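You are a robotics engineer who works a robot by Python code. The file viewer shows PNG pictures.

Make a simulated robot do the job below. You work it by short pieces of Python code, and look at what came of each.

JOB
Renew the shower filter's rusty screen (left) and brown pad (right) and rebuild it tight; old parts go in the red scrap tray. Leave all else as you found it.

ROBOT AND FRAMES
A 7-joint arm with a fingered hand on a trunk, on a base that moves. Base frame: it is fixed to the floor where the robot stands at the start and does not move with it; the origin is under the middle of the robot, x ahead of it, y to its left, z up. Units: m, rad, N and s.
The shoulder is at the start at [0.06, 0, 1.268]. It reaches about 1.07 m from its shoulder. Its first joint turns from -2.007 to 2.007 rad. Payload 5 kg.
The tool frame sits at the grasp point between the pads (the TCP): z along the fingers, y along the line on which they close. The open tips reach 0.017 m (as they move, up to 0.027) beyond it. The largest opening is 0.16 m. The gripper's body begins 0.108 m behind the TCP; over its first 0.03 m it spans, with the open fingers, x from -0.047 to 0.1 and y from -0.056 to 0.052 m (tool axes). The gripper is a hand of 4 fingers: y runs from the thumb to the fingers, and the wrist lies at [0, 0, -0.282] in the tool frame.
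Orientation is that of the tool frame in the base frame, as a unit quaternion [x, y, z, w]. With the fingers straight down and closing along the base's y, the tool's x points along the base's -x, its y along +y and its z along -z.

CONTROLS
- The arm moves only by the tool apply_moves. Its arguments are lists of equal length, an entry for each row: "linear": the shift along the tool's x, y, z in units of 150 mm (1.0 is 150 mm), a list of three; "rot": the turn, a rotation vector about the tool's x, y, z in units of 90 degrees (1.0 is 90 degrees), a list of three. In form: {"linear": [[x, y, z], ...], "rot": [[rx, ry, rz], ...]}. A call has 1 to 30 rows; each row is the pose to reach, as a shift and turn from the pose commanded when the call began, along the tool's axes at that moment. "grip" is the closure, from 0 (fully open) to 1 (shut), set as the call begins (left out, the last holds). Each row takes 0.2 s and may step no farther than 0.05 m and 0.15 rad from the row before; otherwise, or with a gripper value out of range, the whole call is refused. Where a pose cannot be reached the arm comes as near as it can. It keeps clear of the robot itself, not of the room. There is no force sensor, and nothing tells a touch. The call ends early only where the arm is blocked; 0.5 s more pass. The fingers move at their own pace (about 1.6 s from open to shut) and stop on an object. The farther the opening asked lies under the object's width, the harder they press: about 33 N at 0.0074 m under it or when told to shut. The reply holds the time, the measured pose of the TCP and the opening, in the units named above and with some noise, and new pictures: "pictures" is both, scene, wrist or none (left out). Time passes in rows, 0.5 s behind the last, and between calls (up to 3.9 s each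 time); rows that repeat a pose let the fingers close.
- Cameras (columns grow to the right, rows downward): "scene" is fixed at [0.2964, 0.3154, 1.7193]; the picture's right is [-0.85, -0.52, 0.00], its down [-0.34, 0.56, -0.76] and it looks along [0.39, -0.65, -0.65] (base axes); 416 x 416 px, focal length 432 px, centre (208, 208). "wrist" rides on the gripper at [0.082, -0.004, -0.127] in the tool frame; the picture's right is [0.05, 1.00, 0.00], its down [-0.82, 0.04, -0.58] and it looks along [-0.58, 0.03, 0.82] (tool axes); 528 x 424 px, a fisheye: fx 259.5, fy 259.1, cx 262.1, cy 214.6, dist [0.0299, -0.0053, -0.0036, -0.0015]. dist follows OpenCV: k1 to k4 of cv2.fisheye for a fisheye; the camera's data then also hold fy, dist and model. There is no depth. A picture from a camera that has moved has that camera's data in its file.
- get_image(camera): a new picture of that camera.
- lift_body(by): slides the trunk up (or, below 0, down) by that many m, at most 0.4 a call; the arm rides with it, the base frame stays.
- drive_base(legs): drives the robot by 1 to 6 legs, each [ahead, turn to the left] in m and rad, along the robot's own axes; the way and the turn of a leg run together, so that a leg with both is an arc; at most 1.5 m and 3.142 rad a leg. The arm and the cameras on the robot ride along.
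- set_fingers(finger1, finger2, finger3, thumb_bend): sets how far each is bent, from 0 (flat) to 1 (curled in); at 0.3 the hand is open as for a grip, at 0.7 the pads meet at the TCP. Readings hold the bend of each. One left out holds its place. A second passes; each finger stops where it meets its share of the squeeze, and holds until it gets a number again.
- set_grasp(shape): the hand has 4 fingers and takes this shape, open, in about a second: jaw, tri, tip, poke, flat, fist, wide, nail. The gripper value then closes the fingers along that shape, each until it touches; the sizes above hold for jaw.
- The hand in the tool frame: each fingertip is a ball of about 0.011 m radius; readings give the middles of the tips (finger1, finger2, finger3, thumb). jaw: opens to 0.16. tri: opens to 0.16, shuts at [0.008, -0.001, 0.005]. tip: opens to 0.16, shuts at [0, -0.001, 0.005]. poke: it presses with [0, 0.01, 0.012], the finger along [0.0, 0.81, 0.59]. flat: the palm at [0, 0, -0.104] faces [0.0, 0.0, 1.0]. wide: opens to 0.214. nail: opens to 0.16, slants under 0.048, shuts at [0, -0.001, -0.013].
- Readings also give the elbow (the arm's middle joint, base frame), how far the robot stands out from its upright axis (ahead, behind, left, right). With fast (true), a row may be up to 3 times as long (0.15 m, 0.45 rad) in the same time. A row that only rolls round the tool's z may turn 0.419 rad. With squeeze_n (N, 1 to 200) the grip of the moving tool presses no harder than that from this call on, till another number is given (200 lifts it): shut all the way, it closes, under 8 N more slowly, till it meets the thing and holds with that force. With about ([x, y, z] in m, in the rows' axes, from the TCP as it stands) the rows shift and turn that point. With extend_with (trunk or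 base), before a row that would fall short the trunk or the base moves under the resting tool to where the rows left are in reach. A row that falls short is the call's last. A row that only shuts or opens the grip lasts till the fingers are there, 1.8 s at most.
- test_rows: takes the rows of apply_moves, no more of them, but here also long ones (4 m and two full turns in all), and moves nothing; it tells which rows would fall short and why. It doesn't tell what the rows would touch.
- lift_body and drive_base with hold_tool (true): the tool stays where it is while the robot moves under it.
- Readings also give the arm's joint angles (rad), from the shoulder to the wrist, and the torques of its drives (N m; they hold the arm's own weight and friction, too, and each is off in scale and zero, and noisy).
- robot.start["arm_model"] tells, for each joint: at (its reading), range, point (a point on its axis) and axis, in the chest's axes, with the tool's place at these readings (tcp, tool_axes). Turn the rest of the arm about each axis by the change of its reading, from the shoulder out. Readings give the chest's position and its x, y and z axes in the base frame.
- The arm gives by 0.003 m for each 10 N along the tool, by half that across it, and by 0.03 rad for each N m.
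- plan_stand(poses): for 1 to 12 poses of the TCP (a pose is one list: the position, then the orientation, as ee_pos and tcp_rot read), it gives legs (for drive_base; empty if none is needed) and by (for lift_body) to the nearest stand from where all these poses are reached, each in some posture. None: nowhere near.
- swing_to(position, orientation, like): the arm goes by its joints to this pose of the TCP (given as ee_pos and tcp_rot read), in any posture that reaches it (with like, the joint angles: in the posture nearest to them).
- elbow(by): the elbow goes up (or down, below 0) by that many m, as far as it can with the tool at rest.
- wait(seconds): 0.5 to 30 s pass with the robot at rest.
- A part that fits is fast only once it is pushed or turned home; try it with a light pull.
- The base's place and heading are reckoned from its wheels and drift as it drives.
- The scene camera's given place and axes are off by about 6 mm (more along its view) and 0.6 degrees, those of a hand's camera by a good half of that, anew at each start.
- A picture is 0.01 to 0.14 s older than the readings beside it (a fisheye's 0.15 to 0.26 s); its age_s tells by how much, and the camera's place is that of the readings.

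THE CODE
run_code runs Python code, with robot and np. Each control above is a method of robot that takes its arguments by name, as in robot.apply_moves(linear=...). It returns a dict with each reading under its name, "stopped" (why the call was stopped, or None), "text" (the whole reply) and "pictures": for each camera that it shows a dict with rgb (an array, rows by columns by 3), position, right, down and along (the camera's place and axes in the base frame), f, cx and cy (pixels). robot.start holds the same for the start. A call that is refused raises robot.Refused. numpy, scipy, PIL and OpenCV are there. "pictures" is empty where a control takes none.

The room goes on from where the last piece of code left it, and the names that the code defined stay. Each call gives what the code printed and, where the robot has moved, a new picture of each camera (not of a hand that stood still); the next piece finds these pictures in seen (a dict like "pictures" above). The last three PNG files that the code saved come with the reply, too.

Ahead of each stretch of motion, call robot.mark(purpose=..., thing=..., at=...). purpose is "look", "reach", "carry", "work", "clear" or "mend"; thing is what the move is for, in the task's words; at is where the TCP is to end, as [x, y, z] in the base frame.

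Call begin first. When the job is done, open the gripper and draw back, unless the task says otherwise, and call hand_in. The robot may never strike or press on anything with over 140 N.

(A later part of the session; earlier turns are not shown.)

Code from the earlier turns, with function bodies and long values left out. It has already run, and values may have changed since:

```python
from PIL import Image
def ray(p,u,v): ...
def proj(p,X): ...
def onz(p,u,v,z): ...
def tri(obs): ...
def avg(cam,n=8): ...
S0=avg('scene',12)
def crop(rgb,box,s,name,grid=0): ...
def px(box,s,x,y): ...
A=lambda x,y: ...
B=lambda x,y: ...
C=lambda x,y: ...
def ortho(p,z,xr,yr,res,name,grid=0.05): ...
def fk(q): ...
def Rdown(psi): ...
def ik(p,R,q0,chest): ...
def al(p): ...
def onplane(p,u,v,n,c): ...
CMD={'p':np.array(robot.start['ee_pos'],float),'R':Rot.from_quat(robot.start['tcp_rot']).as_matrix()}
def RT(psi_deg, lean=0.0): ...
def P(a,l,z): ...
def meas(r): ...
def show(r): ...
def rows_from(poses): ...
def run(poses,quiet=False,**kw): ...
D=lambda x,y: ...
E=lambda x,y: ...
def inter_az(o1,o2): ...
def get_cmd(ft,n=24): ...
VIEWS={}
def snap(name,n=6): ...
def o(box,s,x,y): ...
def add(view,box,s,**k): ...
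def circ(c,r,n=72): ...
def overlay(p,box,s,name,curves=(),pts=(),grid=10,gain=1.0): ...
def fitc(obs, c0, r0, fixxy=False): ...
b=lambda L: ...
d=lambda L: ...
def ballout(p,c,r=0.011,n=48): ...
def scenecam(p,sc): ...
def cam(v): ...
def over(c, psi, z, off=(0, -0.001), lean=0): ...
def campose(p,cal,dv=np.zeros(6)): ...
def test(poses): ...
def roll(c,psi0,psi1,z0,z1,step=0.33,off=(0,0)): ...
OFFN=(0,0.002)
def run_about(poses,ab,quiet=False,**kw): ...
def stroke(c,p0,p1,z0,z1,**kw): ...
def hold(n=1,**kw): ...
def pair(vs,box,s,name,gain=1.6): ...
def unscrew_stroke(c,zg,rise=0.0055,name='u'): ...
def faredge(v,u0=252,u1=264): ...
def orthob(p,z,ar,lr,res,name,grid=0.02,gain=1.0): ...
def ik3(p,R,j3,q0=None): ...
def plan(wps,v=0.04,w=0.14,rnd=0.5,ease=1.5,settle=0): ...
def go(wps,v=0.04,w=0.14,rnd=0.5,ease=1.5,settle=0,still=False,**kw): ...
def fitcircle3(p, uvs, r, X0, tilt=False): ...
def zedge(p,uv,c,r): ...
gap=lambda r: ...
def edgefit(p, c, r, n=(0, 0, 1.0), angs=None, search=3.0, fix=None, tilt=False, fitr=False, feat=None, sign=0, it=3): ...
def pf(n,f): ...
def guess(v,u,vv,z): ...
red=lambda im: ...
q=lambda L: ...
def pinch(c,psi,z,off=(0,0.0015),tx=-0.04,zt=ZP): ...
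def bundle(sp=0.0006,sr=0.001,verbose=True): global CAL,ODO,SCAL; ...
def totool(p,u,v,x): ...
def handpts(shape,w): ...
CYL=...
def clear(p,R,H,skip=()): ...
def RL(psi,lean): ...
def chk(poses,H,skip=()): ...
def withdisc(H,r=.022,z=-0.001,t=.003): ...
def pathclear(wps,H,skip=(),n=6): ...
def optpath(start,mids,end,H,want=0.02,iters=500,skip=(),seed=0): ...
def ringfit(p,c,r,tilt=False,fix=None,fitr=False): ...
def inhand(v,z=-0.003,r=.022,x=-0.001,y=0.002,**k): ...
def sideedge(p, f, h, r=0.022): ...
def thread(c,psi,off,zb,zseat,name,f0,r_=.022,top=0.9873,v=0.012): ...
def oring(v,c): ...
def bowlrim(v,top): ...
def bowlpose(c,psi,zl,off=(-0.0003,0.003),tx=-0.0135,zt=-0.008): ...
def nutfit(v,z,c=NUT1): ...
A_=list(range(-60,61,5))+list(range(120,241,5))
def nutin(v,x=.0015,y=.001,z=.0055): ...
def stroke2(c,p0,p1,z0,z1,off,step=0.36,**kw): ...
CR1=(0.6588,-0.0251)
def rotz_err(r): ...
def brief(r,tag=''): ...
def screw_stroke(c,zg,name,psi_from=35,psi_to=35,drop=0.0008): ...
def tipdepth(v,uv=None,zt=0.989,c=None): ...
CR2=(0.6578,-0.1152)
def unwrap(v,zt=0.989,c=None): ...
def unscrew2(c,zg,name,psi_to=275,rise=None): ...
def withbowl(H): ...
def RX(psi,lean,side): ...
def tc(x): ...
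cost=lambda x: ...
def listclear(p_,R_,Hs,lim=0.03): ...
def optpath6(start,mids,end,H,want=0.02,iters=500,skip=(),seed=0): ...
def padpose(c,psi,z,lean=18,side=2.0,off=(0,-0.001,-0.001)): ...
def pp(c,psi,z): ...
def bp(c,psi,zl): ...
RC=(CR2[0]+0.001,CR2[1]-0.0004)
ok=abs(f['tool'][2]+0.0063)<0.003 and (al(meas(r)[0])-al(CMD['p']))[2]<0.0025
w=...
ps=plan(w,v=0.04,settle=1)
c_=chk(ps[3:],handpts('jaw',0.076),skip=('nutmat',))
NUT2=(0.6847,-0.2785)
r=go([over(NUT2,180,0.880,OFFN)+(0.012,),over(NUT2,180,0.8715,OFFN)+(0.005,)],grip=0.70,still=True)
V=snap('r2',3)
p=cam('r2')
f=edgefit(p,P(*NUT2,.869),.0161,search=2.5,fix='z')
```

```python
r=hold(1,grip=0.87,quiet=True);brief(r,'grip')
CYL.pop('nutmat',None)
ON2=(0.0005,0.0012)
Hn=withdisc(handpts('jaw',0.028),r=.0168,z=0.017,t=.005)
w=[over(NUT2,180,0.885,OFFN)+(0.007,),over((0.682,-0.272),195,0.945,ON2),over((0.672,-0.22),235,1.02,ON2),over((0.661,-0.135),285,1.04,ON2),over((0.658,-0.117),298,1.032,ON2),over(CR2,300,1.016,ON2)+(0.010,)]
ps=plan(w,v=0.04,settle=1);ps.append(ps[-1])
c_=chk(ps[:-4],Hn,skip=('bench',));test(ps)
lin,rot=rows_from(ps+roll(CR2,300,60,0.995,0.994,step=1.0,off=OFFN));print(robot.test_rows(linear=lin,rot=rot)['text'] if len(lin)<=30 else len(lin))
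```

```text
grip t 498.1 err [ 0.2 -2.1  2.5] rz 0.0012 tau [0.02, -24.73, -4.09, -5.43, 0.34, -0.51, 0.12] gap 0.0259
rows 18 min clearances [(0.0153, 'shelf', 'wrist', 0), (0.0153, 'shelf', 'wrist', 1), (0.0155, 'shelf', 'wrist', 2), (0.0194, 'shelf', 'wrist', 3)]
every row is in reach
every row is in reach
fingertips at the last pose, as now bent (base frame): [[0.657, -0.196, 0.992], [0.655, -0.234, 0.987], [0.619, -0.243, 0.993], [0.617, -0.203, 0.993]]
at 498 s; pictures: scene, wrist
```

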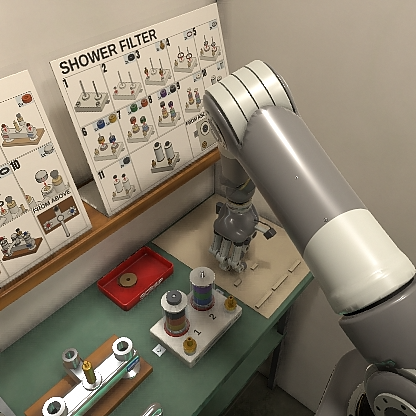

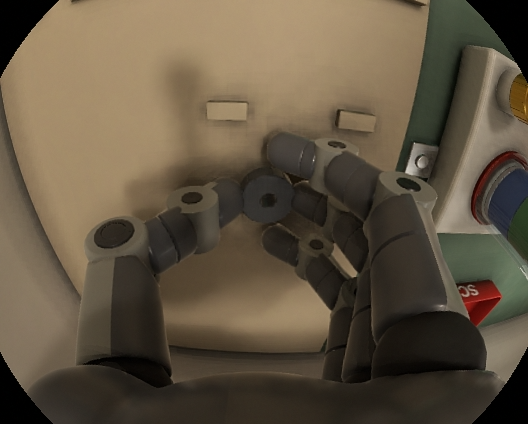

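```python
robot.mark(purpose='carry',thing='right knurled nut',at=over(CR2,300,0.995,ON2)[0].tolist())
r=run(ps)
V=snap('r3',3);p=cam('r3')
def nutin(v,x=.0005,y=.001,z=.004):
    p=cam(v);f=edgefit(p,p['tp']+p['tR']@np.array([x,y,z]),.0161,search=4,angs=A_,fix='z');f=edgefit(p,f['c'],.0161,search=2,angs=A_,fix='z');pf(v+' nut',f)
    g=edgefit(p,f['c']-[0,0,.012],.0161,angs=np.arange(-45,46,5),search=3,fix='z');pf('  bottom',g);return f,g
f,g=nutin('r3')
h=edgefit(p,P(*CR2,.9695),.0286,angs=np.arange(-90,15,5),fix='z',search=4);pf('lid',h)
n1=edgefit(p,P(*CR1,.989),.0161,search=5,fix='z');pf('nut1',n1)
o_=oring('r3',CR2)
overlay(p,(190,90,330,250),5.5,'p.png',[f['curve'],h['curve'],o_['curve']],pts=[P(*CR2,.9885)],gain=1.3)
print(r['text'].split('\n')[10:11])
```

```text
t 502.9 stopped None alz [ 0.6599 -0.1136  1.016 ] err mm [1.3569 0.5879 0.    ] rot err [0.0011 0.0016 0.0004] w 0.0221
  q [0.045, 0.55, -0.49, 2.005, -2.536, -0.789, -0.951] tau [0.71, -20.5, -4.12, -7.85, 0.2, 0.11, 0.09]
  bend [0.67, 0.62, 0.66, 0.65] tips [[0.0301, 0.0179, 0.005], [0.0001, 0.0266, 0.0069], [-0.0295, 0.019, 0.0044], [0.0007, -0.0241, 0.0037]]
r3 cam in cmd frame [ 0.0811 -0.0039 -0.1275] rot [0.001  0.001  0.0013]
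r3 nut alz [ 0.6571 -0.1148  1.0121] tool [-0.0001  0.0016  0.004 ] r 0.0161 tilt [0. 0.] rms 0.43
  bottom alz [ 0.6569 -0.1146  1.0001] tool [-0.0003  0.0017  0.016 ] r 0.0161 tilt [0. 0.] rms 0.4
lid alz [ 0.6565 -0.1138  0.9695] tool [-0.0012  0.0016  0.0466] r 0.0286 tilt [0. 0.] rms 0.7
nut1 alz [ 0.6583 -0.0253  0.989 ] tool [-0.0769 -0.0441  0.0271] r 0.0161 tilt [0. 0.] rms 0.6
r3 oring alz [ 0.657  -0.1138  0.881 ] tool [-0.001   0.0012  0.1351] r 0.0295 tilt [0. 0.] rms 0.18
["joints allow a turn about the tool's z of: [4.189, -2.269]"]
at 503 s; pictures: scene, wrist, p.png
```

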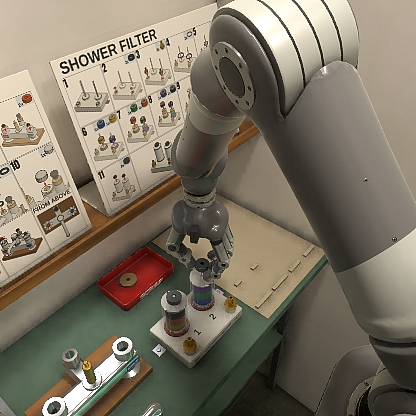

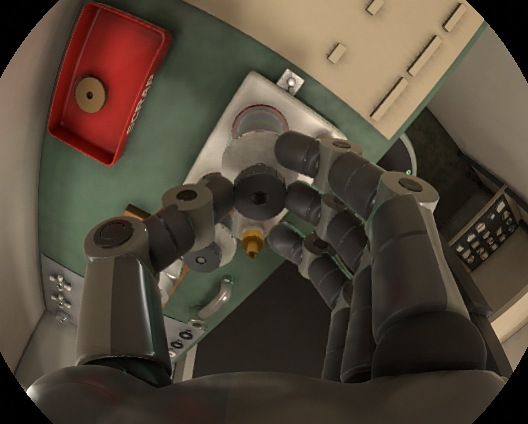

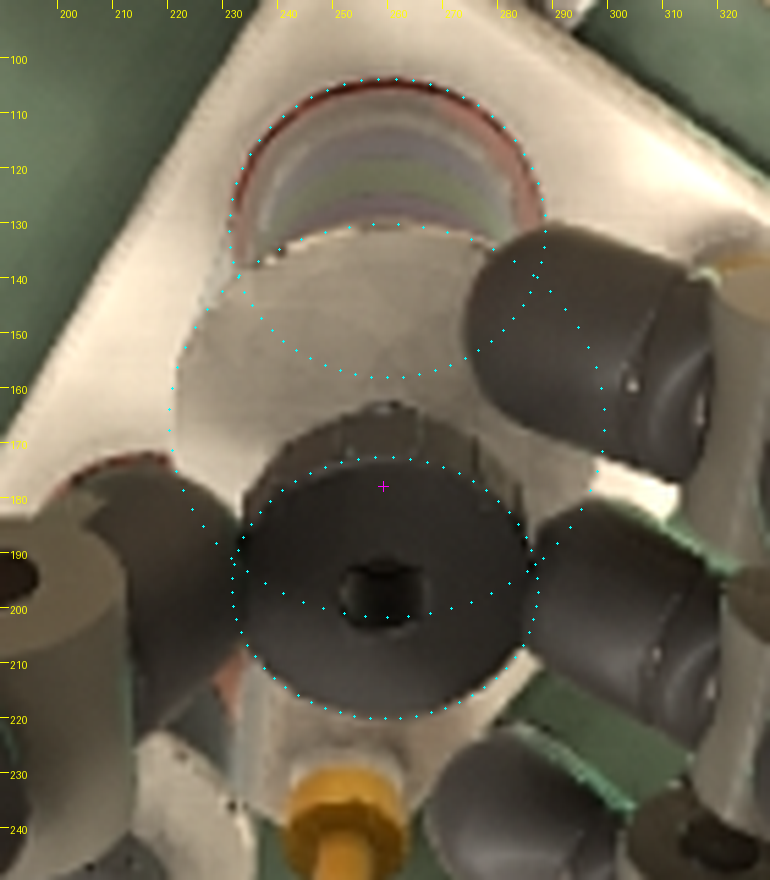

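```python
r=go([over(CR2,300,1.011,ON2)+(0.004,),over(CR2,300,1.001,ON2)+(0.004,)],quiet=True);brief(r,'enter')
if (al(meas(r)[0])-al(CMD['p']))[2]<0.002:
    r=go([over(CR2,300,0.9942,ON2)+(0.003,)],still=True,quiet=True);brief(r,'rest')
V=snap('r4',3)
f,g=nutin('r4')
pair([VIEWS['r3'],V,VIEWS['q1h']],(222,150,298,228),5.2,'p.png',2.2)
```

```text
enter t 504.6 err [ 0.6 -1.1  0.9] rz 0.0016 tau [0.64, -20.6, -4.64, -7.37, -0.07, 0.03, 0.0] gap 0.0291
rest t 505.8 err [ 0.1 -0.3  2.2] rz 0.0016 tau [1.14, -18.94, -5.44, -6.07, -0.28, 0.01, 0.11] gap 0.0285
r4 cam in cmd frame [ 0.0812 -0.0034 -0.1289] rot [-0.0001  0.0026  0.0025]
r4 nut alz [ 0.6572 -0.1144  0.9905] tool [-0.0005  0.0012  0.004 ] r 0.0161 tilt [0. 0.] rms 0.38
  bottom alz [ 0.657  -0.1141  0.9785] tool [-0.0007  0.0012  0.016 ] r 0.0161 tilt [0. 0.] rms 0.34
at 506 s; pictures: scene, wrist, p.png
```

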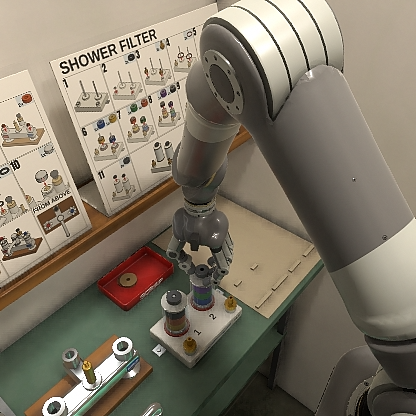

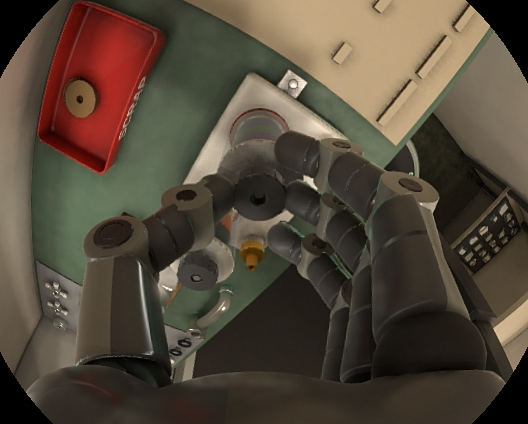

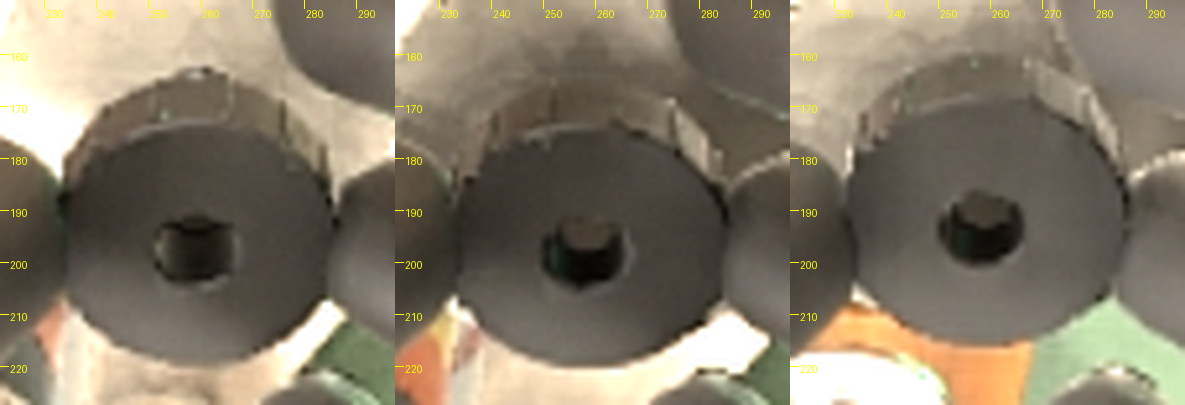

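```python
robot.mark(purpose='work',thing='right knurled nut',at=over(CR2,64,0.9907,OFFN)[0].tolist())
HI,LO=300,64
o2=(0.0002,0.0014)
c2=al(CMD['p']+CMD['R']@np.array([o2[0],o2[1],0]))[:2];print(c2)
test(roll(c2,HI,LO,CMD['p'][2],CMD['p'][2]-.0008,step=0.3,off=o2))
r=stroke2(c2,HI,LO,CMD['p'][2],CMD['p'][2]-0.0008,o2,step=0.3)
V=snap('s21',3);print(tipdepth('s21',c=CR2,zt=.993))
print(r['elbow'],r['text'].split('\n')[10:11])
pair([VIEWS['r4'],V],(222,150,298,228),6,'p.png',2.0)
```

```text
[ 0.6575 -0.115 ]
every row is in reach
t 509.3 stopped None alz [ 0.656  -0.1154  0.9946] err mm [-0.1491 -0.8069  1.2   ] rot err [-0.0062 -0.001  -0.0001] w 0.0225
  q [-0.379, 0.874, -1.059, 2.019, -1.84, -1.054, 2.777] tau [0.17, -19.09, -9.42, -4.91, 0.26, -0.12, 0.1]
  bend [0.67, 0.62, 0.67, 0.64] tips [[0.0301, 0.0179, 0.005], [-0.0002, 0.0258, 0.0073], [-0.0303, 0.018, 0.0049], [0.0006, -0.0247, 0.004]]
s21 cam in cmd frame [ 0.0823 -0.0054 -0.1288] rot [-0.0047 -0.0019  0.0005]
{'depth_mm': -1714.15, 'side': -305.43, 'rh': np.float64(4.11), 'rt': np.float64(1159.84), 'rms': 6.4}
[0.4984, 0.0816, 1.5005] ["joints allow a turn about the tool's z of: [0.175, -6.283]"]
at 509 s; pictures: scene, wrist, p.png
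```

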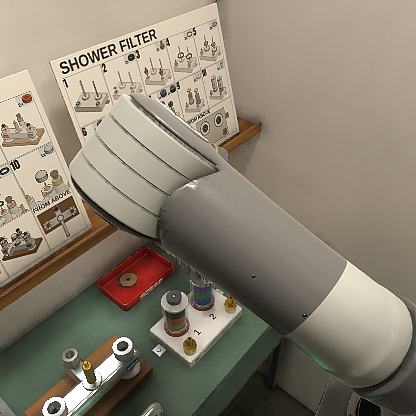

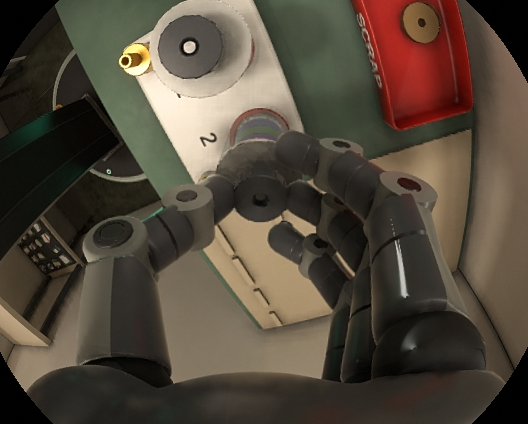

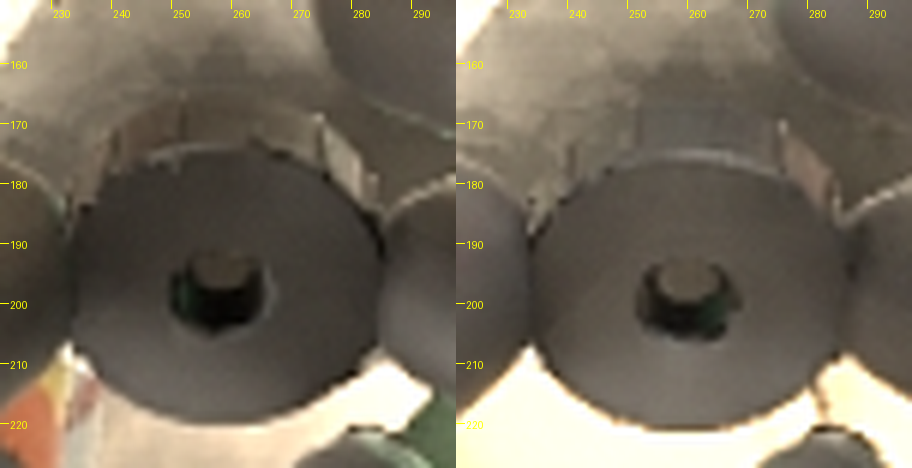

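```python
def screw2(c,zg,name,psi_from=LO,psi_to=LO,grip=0.87):
    hold(1,grip=0.70,quiet=True)
    stroke2(c,psi_from,HI,CMD['p'][2],zg,OFFN,quiet=True)
    r=hold(1,grip=grip,quiet=True);snap(name+'a',2)
    r=stroke2(c,HI,psi_to,zg,zg-0.00125*(HI-psi_to)/360,OFFN,quiet=True);brief(r,'turn')
    snap(name+'b',2);return r
CR2b=(0.6576,-0.1151)
for i,zg in((2,0.9936),(3,0.9929)):
    r=screw2(CR2b,zg,'s2%d'%i)
    for s_ in'ab':
        try: print(tipdepth('s2%d%s'%(i,s_),c=CR2,zt=zg-.0015))
        except Exception as e: print(e)
pair([VIEWS[v] for v in['r4','s22a','s23a','s21','s22b','s23b']],(240,180,280,220),5,'p.png',2.2)
```

```text
s22a cam in cmd frame [ 0.0812 -0.0087 -0.1276] rot [-0.0051 -0.0024 -0.0033]
turn t 518.2 err [-0.3 -0.8  0.3] rz -0.0011 tau [-0.74, -20.34, -9.21, -6.1, 0.53, -0.34, 0.04] gap 0.0279
s22b cam in cmd frame [ 0.0834 -0.0055 -0.1262] rot [-0.0003 -0.0021  0.0023]
{'depth_mm': -2722.01, 'side': 2215.16, 'rh': np.float64(1992.88), 'rt': np.float64(70.47), 'rms': 4.4}
{'depth_mm': 3.67, 'side': 0.56, 'rh': np.float64(4.49), 'rt': np.float64(3.23), 'rms': 3.4}
s23a cam in cmd frame [ 0.0809 -0.0074 -0.1261] rot [-0.0014 -0.0019 -0.0009]
turn t 527.1 err [-0.3 -0.6 -0.6] rz 0.0016 tau [-0.07, -20.41, -9.29, -6.67, 0.51, 0.08, 0.07] gap 0.0291
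s23b cam in cmd frame [ 0.0823 -0.0054 -0.1274] rot [-0.0032 -0.0045  0.0001]
{'depth_mm': 4.98, 'side': -0.33, 'rh': np.float64(4.43), 'rt': np.float64(3.92), 'rms': 3.3}
{'depth_mm': 3.02, 'side': 0.13, 'rh': np.float64(4.62), 'rt': np.float64(3.17), 'rms': 3.1}
at 527 s; pictures: scene, wrist, p.png
```

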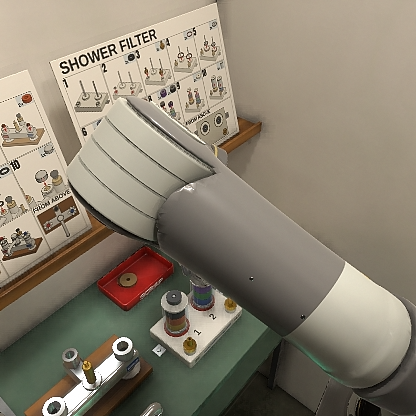

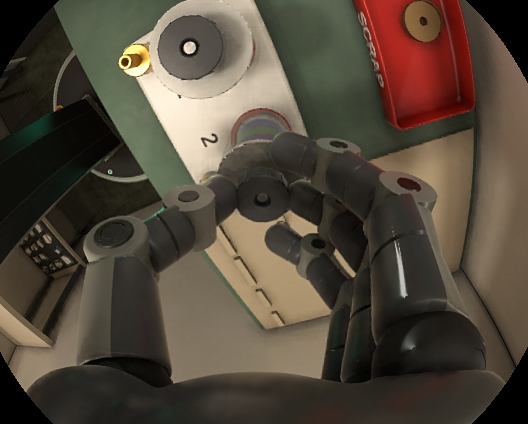

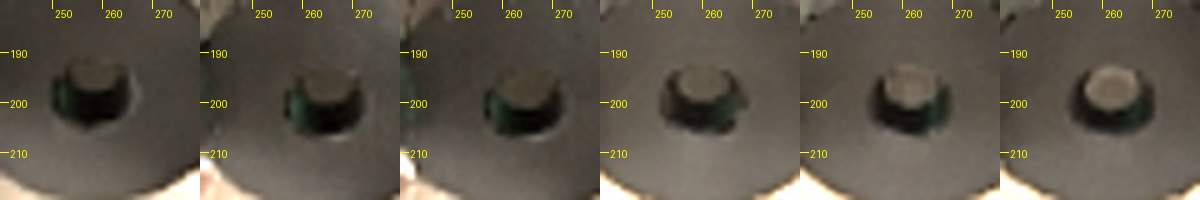

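```python
for i,zg in((4,0.9921),(5,0.9913),(6,0.9908)):
    r=screw2(CR2b,zg,'s2%d'%i)
    try: print(tipdepth('s2%db'%i,c=CR2,zt=zg-.0015))
    except Exception as e: print(e)
    if r['joint torques'][6]>0.3: break
pair([VIEWS[v] for v in['s23b','s24b','s25b','s26b'] if v in VIEWS]+[VIEWS['v0']],(240,180,280,220),6,'p.png',2.0)
```

```text
s24a cam in cmd frame [ 0.0814 -0.0073 -0.1272] rot [0.0013 0.0004 0.0012]
turn t 536.0 err [-0.2  0.9  0.8] rz 0.0034 tau [0.67, -19.05, -9.93, -6.12, 0.16, 0.09, -0.03] gap 0.0285
s24b cam in cmd frame [ 0.0815 -0.0057 -0.1274] rot [-0.0036 -0.0025  0.0041]
{'depth_mm': 2.06, 'side': 0.11, 'rh': np.float64(4.54), 'rt': np.float64(3.12), 'rms': 4.5}
s25a cam in cmd frame [ 0.0809 -0.0074 -0.1261] rot [-0.0051  0.0026 -0.0018]
turn t 544.6 err [ 0.5 -0.3  0.9] rz 0.0034 tau [0.44, -19.24, -8.41, -5.05, 0.34, -0.17, -0.02] gap 0.0301
s25b cam in cmd frame [ 0.0812 -0.0042 -0.1289] rot [-0.0017  0.0029  0.0027]
{'depth_mm': 1.35, 'side': 0.08, 'rh': np.float64(4.51), 'rt': np.float64(3.06), 'rms': 4.7}
s26a cam in cmd frame [ 0.0817 -0.0071 -0.1254] rot [-0.0059 -0.0024 -0.0011]
turn t 553.4 err [-0.3  0.7  0.9] rz -0.0028 tau [-0.1, -19.45, -10.7, -5.29, 0.25, 0.33, 0.18] gap 0.0316
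s26b cam in cmd frame [ 0.0818 -0.0073 -0.1287] rot [-0.0055  0.0029 -0.0051]
{'depth_mm': 0.51, 'side': -0.09, 'rh': np.float64(4.53), 'rt': np.float64(3.02), 'rms': 5.2}
at 553 s; pictures: scene, wrist, p.png
```

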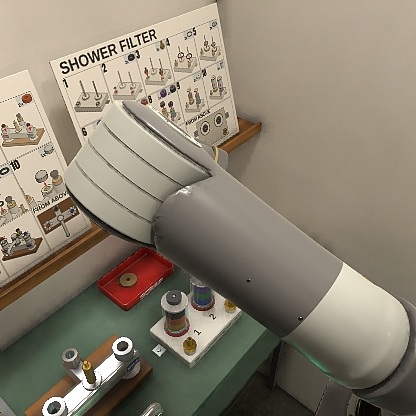

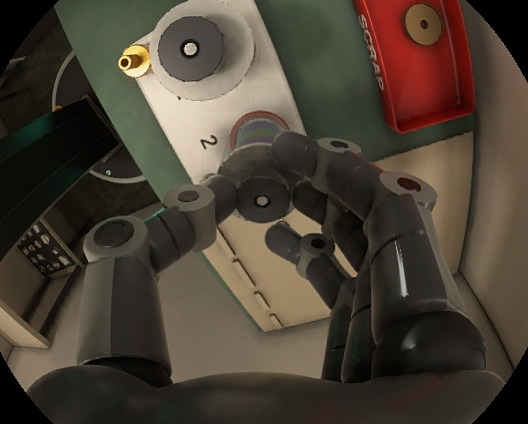

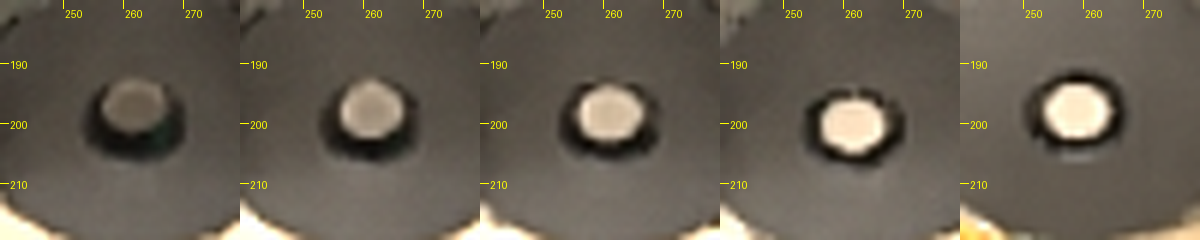

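```python
hold(1,grip=0.70,quiet=True)
stroke2(CR2b,LO,205,CMD['p'][2],0.9913,OFFN,quiet=True)
r=hold(1,grip=0.96,quiet=True);brief(r,'grip');print(r['bend']);snap('s27a',2)
r=stroke2(CR2b,205,140,0.9913,0.9911,OFFN,quiet=True,step=0.2);brief(r,'turn');print(r['bend']);snap('s27b',2)
names=['s27a','s27b']
Image.fromarray(np.concatenate([unwrap(v,c=CR2) for v in names],0)).save('p.png')
for v in names: print(tipdepth(v,c=CR2))
```

```text
grip t 557.7 err [ 0.8 -2.1 -1.2] rz 0.0023 tau [-1.41, -19.74, -5.0, -5.74, 0.29, -1.51, 0.1] gap 0.0255
[0.72, 0.62, 0.73, 0.65]
s27a cam in cmd frame [ 0.0836 -0.0074 -0.1263] rot [-0.0021 -0.0003  0.0031]
turn t 559.5 err [-0.6 -1.6 -0.6] rz -0.01 tau [-1.86, -21.74, -7.32, -7.52, 1.4, -0.12, 0.4] gap 0.0255
[0.73, 0.61, 0.73, 0.65]
s27b cam in cmd frame [ 0.0818 -0.008  -0.1267] rot [-0.0045 -0.001  -0.0099]
{'depth_mm': 0.88, 'side': -0.24, 'rh': np.float64(4.67), 'rt': np.float64(3.09), 'rms': 5.2}
{'depth_mm': 0.23, 'side': -0.11, 'rh': np.float64(4.57), 'rt': np.float64(3.05), 'rms': 4.4}
at 559 s; pictures: scene, wrist, p.png
```

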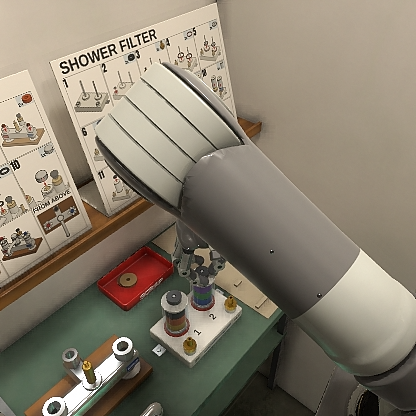

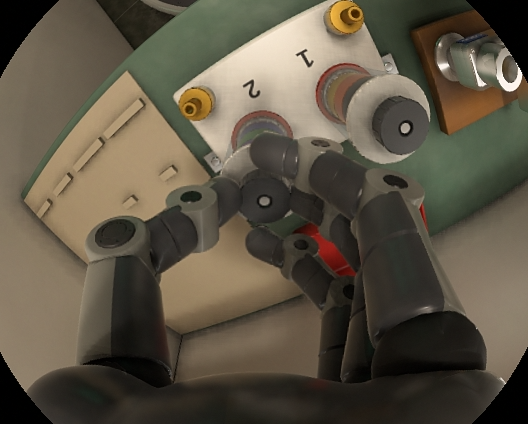

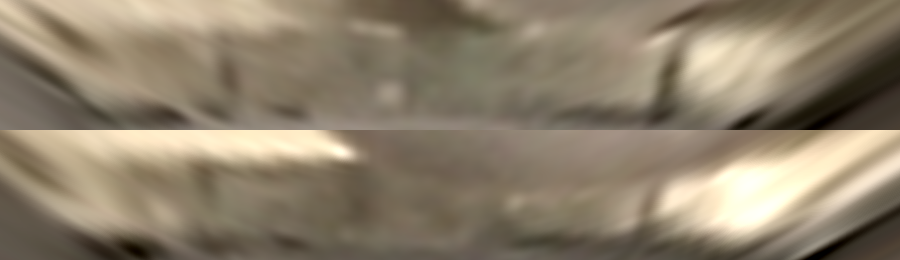

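```python
r=stroke2(CR2b,140,101,0.9911,0.991,OFFN,quiet=True,step=0.2);brief(r,'turn');snap('s27c',2)
r=stroke2(CR2b,101,88,0.991,0.991,OFFN,quiet=True,step=0.2);brief(r,'turn');print(r['bend']);snap('s27d',2)
names=['s27a','s27b','s27c','s27d']
Image.fromarray(np.concatenate([unwrap(v,c=CR2) for v in names],0)).save('p.png')
for v in names: print(tipdepth(v,c=CR2))
pair([VIEWS['s27c'],VIEWS['s27d']],(215,155,305,235),6.5,'p2.png',1.9)
```

```text
turn t 560.9 err [-3.3  2.   1.2] rz -0.0139 tau [0.74, -20.85, -10.79, -9.44, 1.48, 1.85, 0.57] gap 0.0247
s27c cam in cmd frame [ 0.0833 -0.0092 -0.1284] rot [ 0.0031  0.0034 -0.0134]
turn t 561.9 err [-2.5  4.3  0.7] rz -0.0142 tau [2.52, -17.71, -12.46, -8.6, 0.78, 2.44, 0.46] gap 0.0247
[0.73, 0.61, 0.74, 0.66]
s27d cam in cmd frame [ 0.0858 -0.0101 -0.1282] rot [-0.0021  0.0003 -0.0136]
{'depth_mm': 0.88, 'side': -0.24, 'rh': np.float64(4.67), 'rt': np.float64(3.09), 'rms': 5.2}
{'depth_mm': 0.23, 'side': -0.11, 'rh': np.float64(4.57), 'rt': np.float64(3.05), 'rms': 4.4}
{'depth_mm': 0.48, 'side': -0.06, 'rh': np.float64(4.23), 'rt': np.float64(3.04), 'rms': 4.3}
{'depth_mm': 1.95, 'side': -0.32, 'rh': np.float64(4.04), 'rt': np.float64(3.12), 'rms': 4.0}
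at 562 s; pictures: scene, wrist, p.png, p2.png
```

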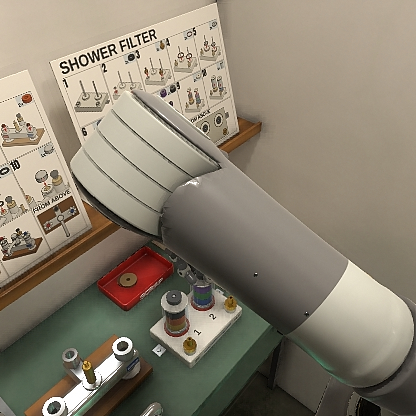

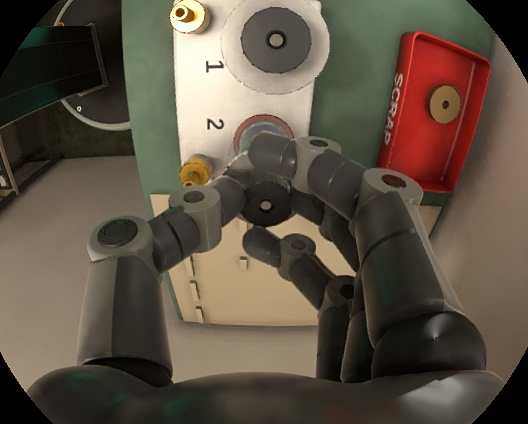

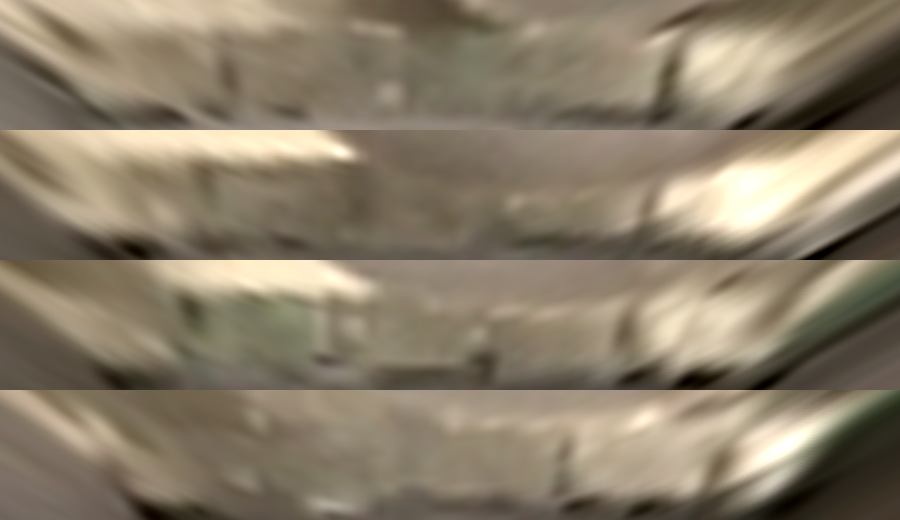

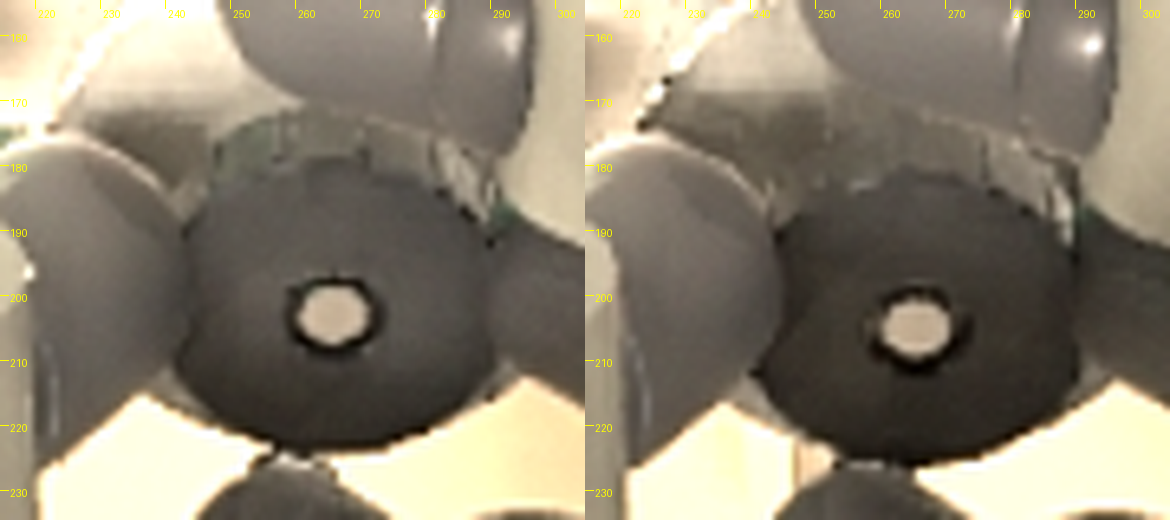

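```python
CYL['nut2']=(0.6578,-0.1152,0.0165,0.989)
END=over((0.50,-0.08),175,1.06,(0,0))
robot.mark(purpose='clear',thing='right knurled nut',at=END[0].tolist())
r=hold(1,grip=0.68,quiet=True);V=snap('e0',3);print(tipdepth('e0',c=CR2))
ps1=plan([over(CR2b,88,1.035,OFFN)+(0.02,)])
r=run(ps1,quiet=True)
ps=plan([over((0.60,-0.105),115,1.055,(0,0)),END],v=0.035,settle=1)
c_=chk(ps,handpts('jaw',0.16));test(ps);assert c_>0.01
r=run(ps,grip=0.0)
print(r['elbow'])
V=snap('e1',6);S_=avg('scene',6)
crop(V['rgb']*1.3,(170,170,370,370),5,'p.png');crop(S_['rgb'],(85,200,335,370),4.5,'p2.png')
```

```text
e0 cam in cmd frame [ 0.0823 -0.0056 -0.1272] rot [-0.0025 -0.0021  0.0014]
{'depth_mm': 0.31, 'side': -0.32, 'rh': np.float64(4.6), 'rt': np.float64(3.02), 'rms': 5.0}
rows 13 min clearances [(0.0317, 'shelf', 'finger', 0), (0.0337, 'shelf', 'finger', 1), (0.0396, 'shelf', 'finger', 2), (0.0458, 'shelf', 'finger', 3)]
every row is in reach
t 567.7 stopped None alz [ 0.4995 -0.0804  1.0603] err mm [-0.5072 -0.3515  0.3   ] rot err [-0.006   0.0007  0.0022] w 0.1596
  q [-0.726, 0.33, -1.323, 2.468, -2.4, -0.773, 0.991] tau [0.86, -6.44, -4.09, -7.53, 0.26, -0.06, 0.14]
  bend [0.3, 0.3, 0.3, 0.3] tips [[0.0303, 0.0897, 0.0063], [-0.0002, 0.0895, 0.0061], [-0.0298, 0.0913, 0.0055], [0.0, -0.0928, 0.0038]]
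[0.3269, 0.0621, 1.629]
e1 cam in cmd frame [ 0.0837 -0.006  -0.1289] rot [-0.0039  0.0008  0.0031]
at 568 s; pictures: scene, wrist, p.png, p2.png
```

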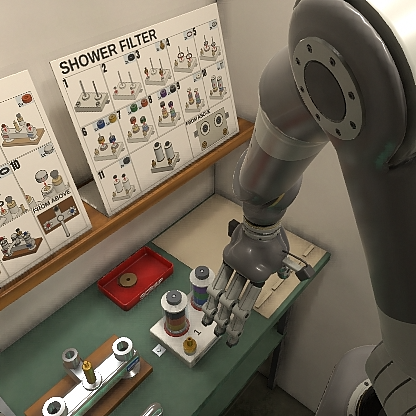

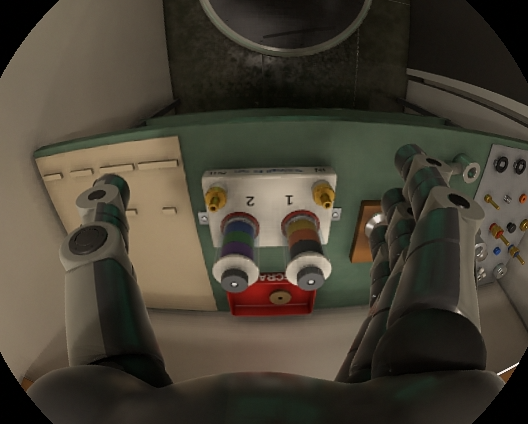

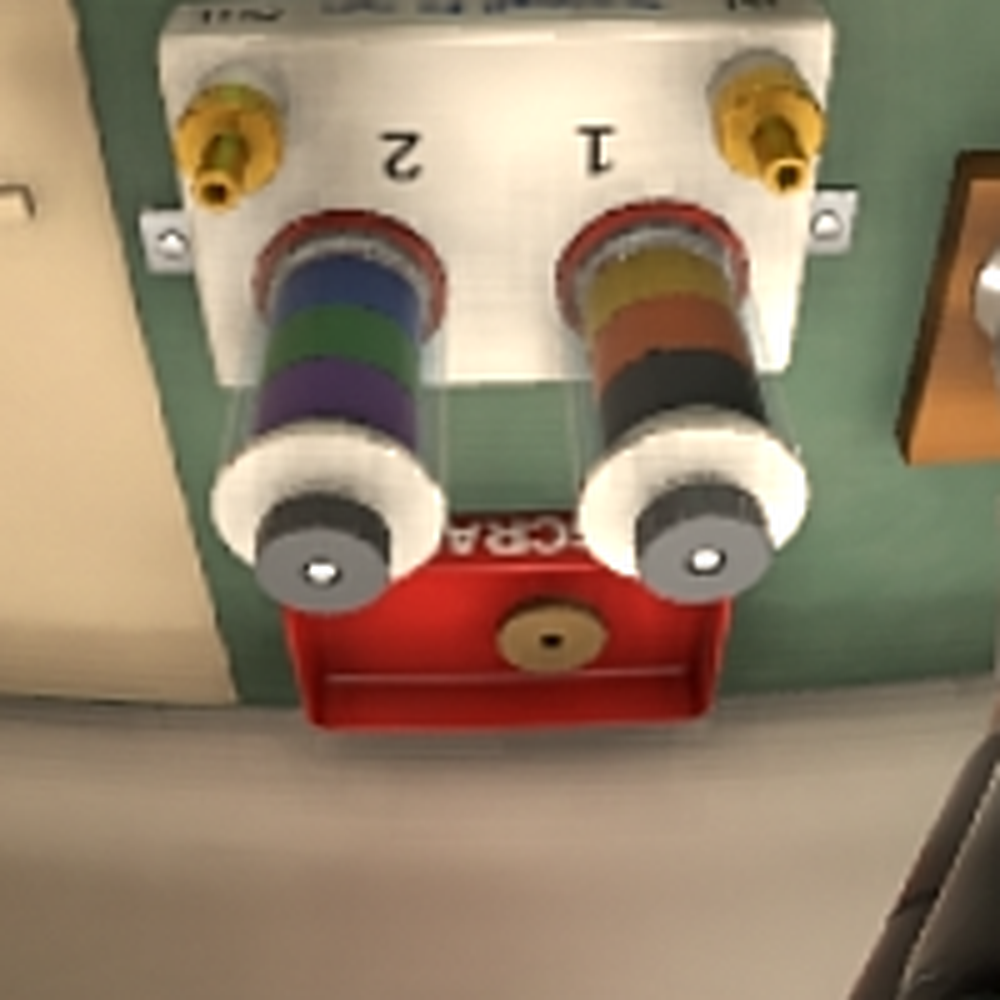

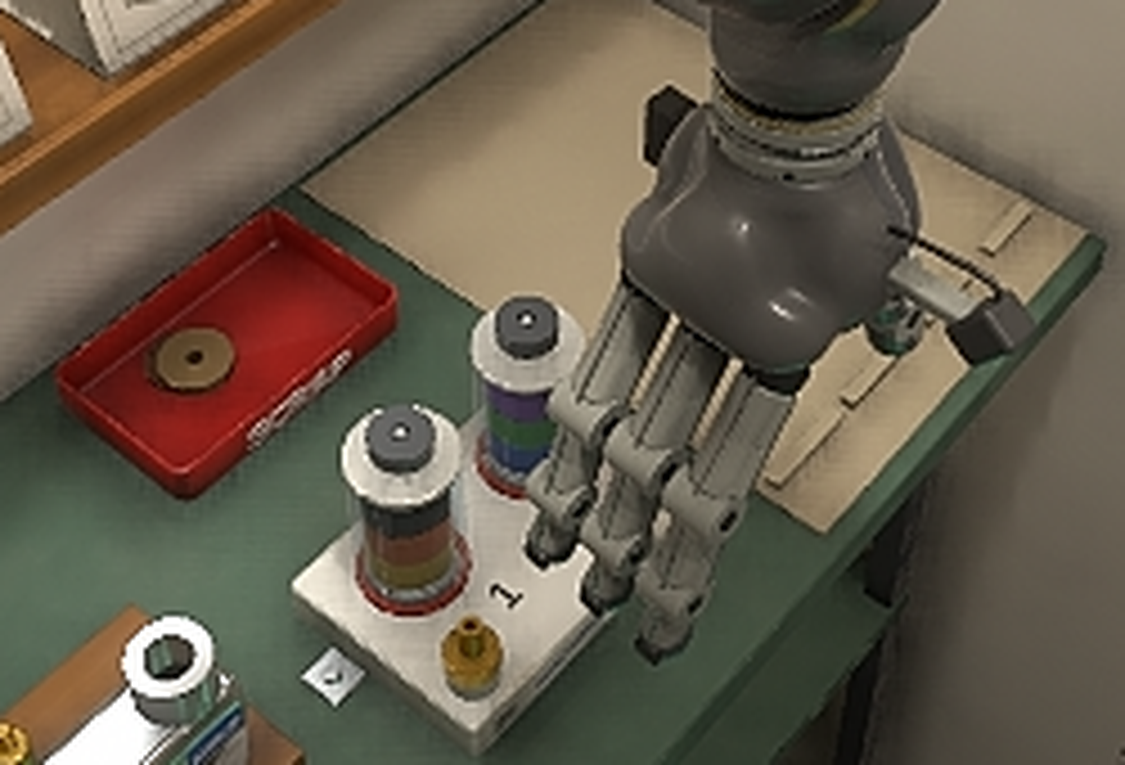

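```python
a0=np.clip(S0['rgb'],0,255);a1=np.clip(S_['rgb'],0,255)
im=Image.fromarray(np.concatenate([a0,a1],1).astype(np.uint8));im=im.resize((int(832*1.6),int(416*1.6)),Image.LANCZOS);im.save('p.png')
pair([S0,S_],(90,240,250,370),4,'p2.png',1.1)
d=np.abs(a0-a1*a0[300:400,:100].mean()/a1[300:400,:100].mean()).mean(2);Image.fromarray(np.clip(d*4,0,255).astype(np.uint8)).resize((832,832)).save('p3.png')
```

```text
at 568 s; pictures: p.png, p2.png, p3.png
```

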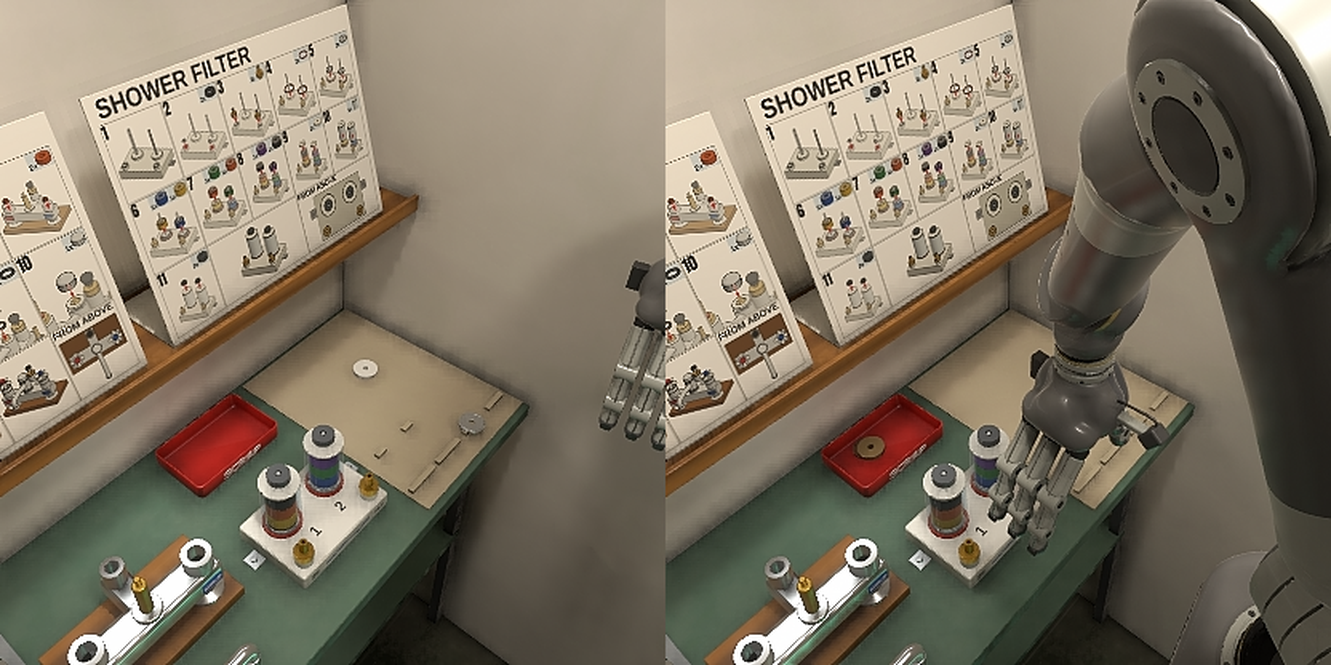

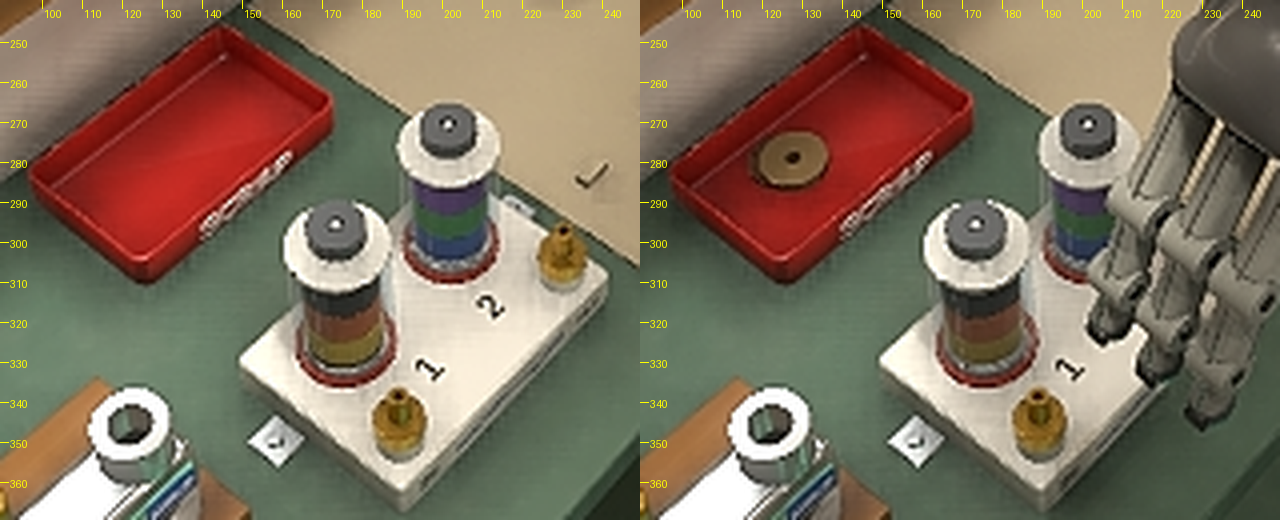

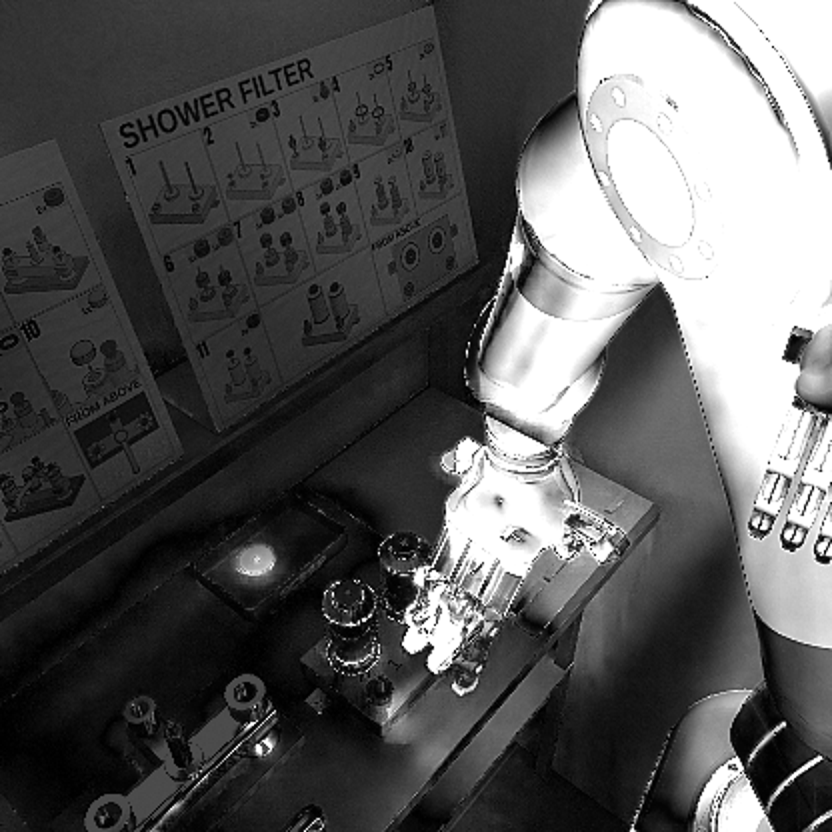

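Request:
hand_in()

```text
Handed in.
```

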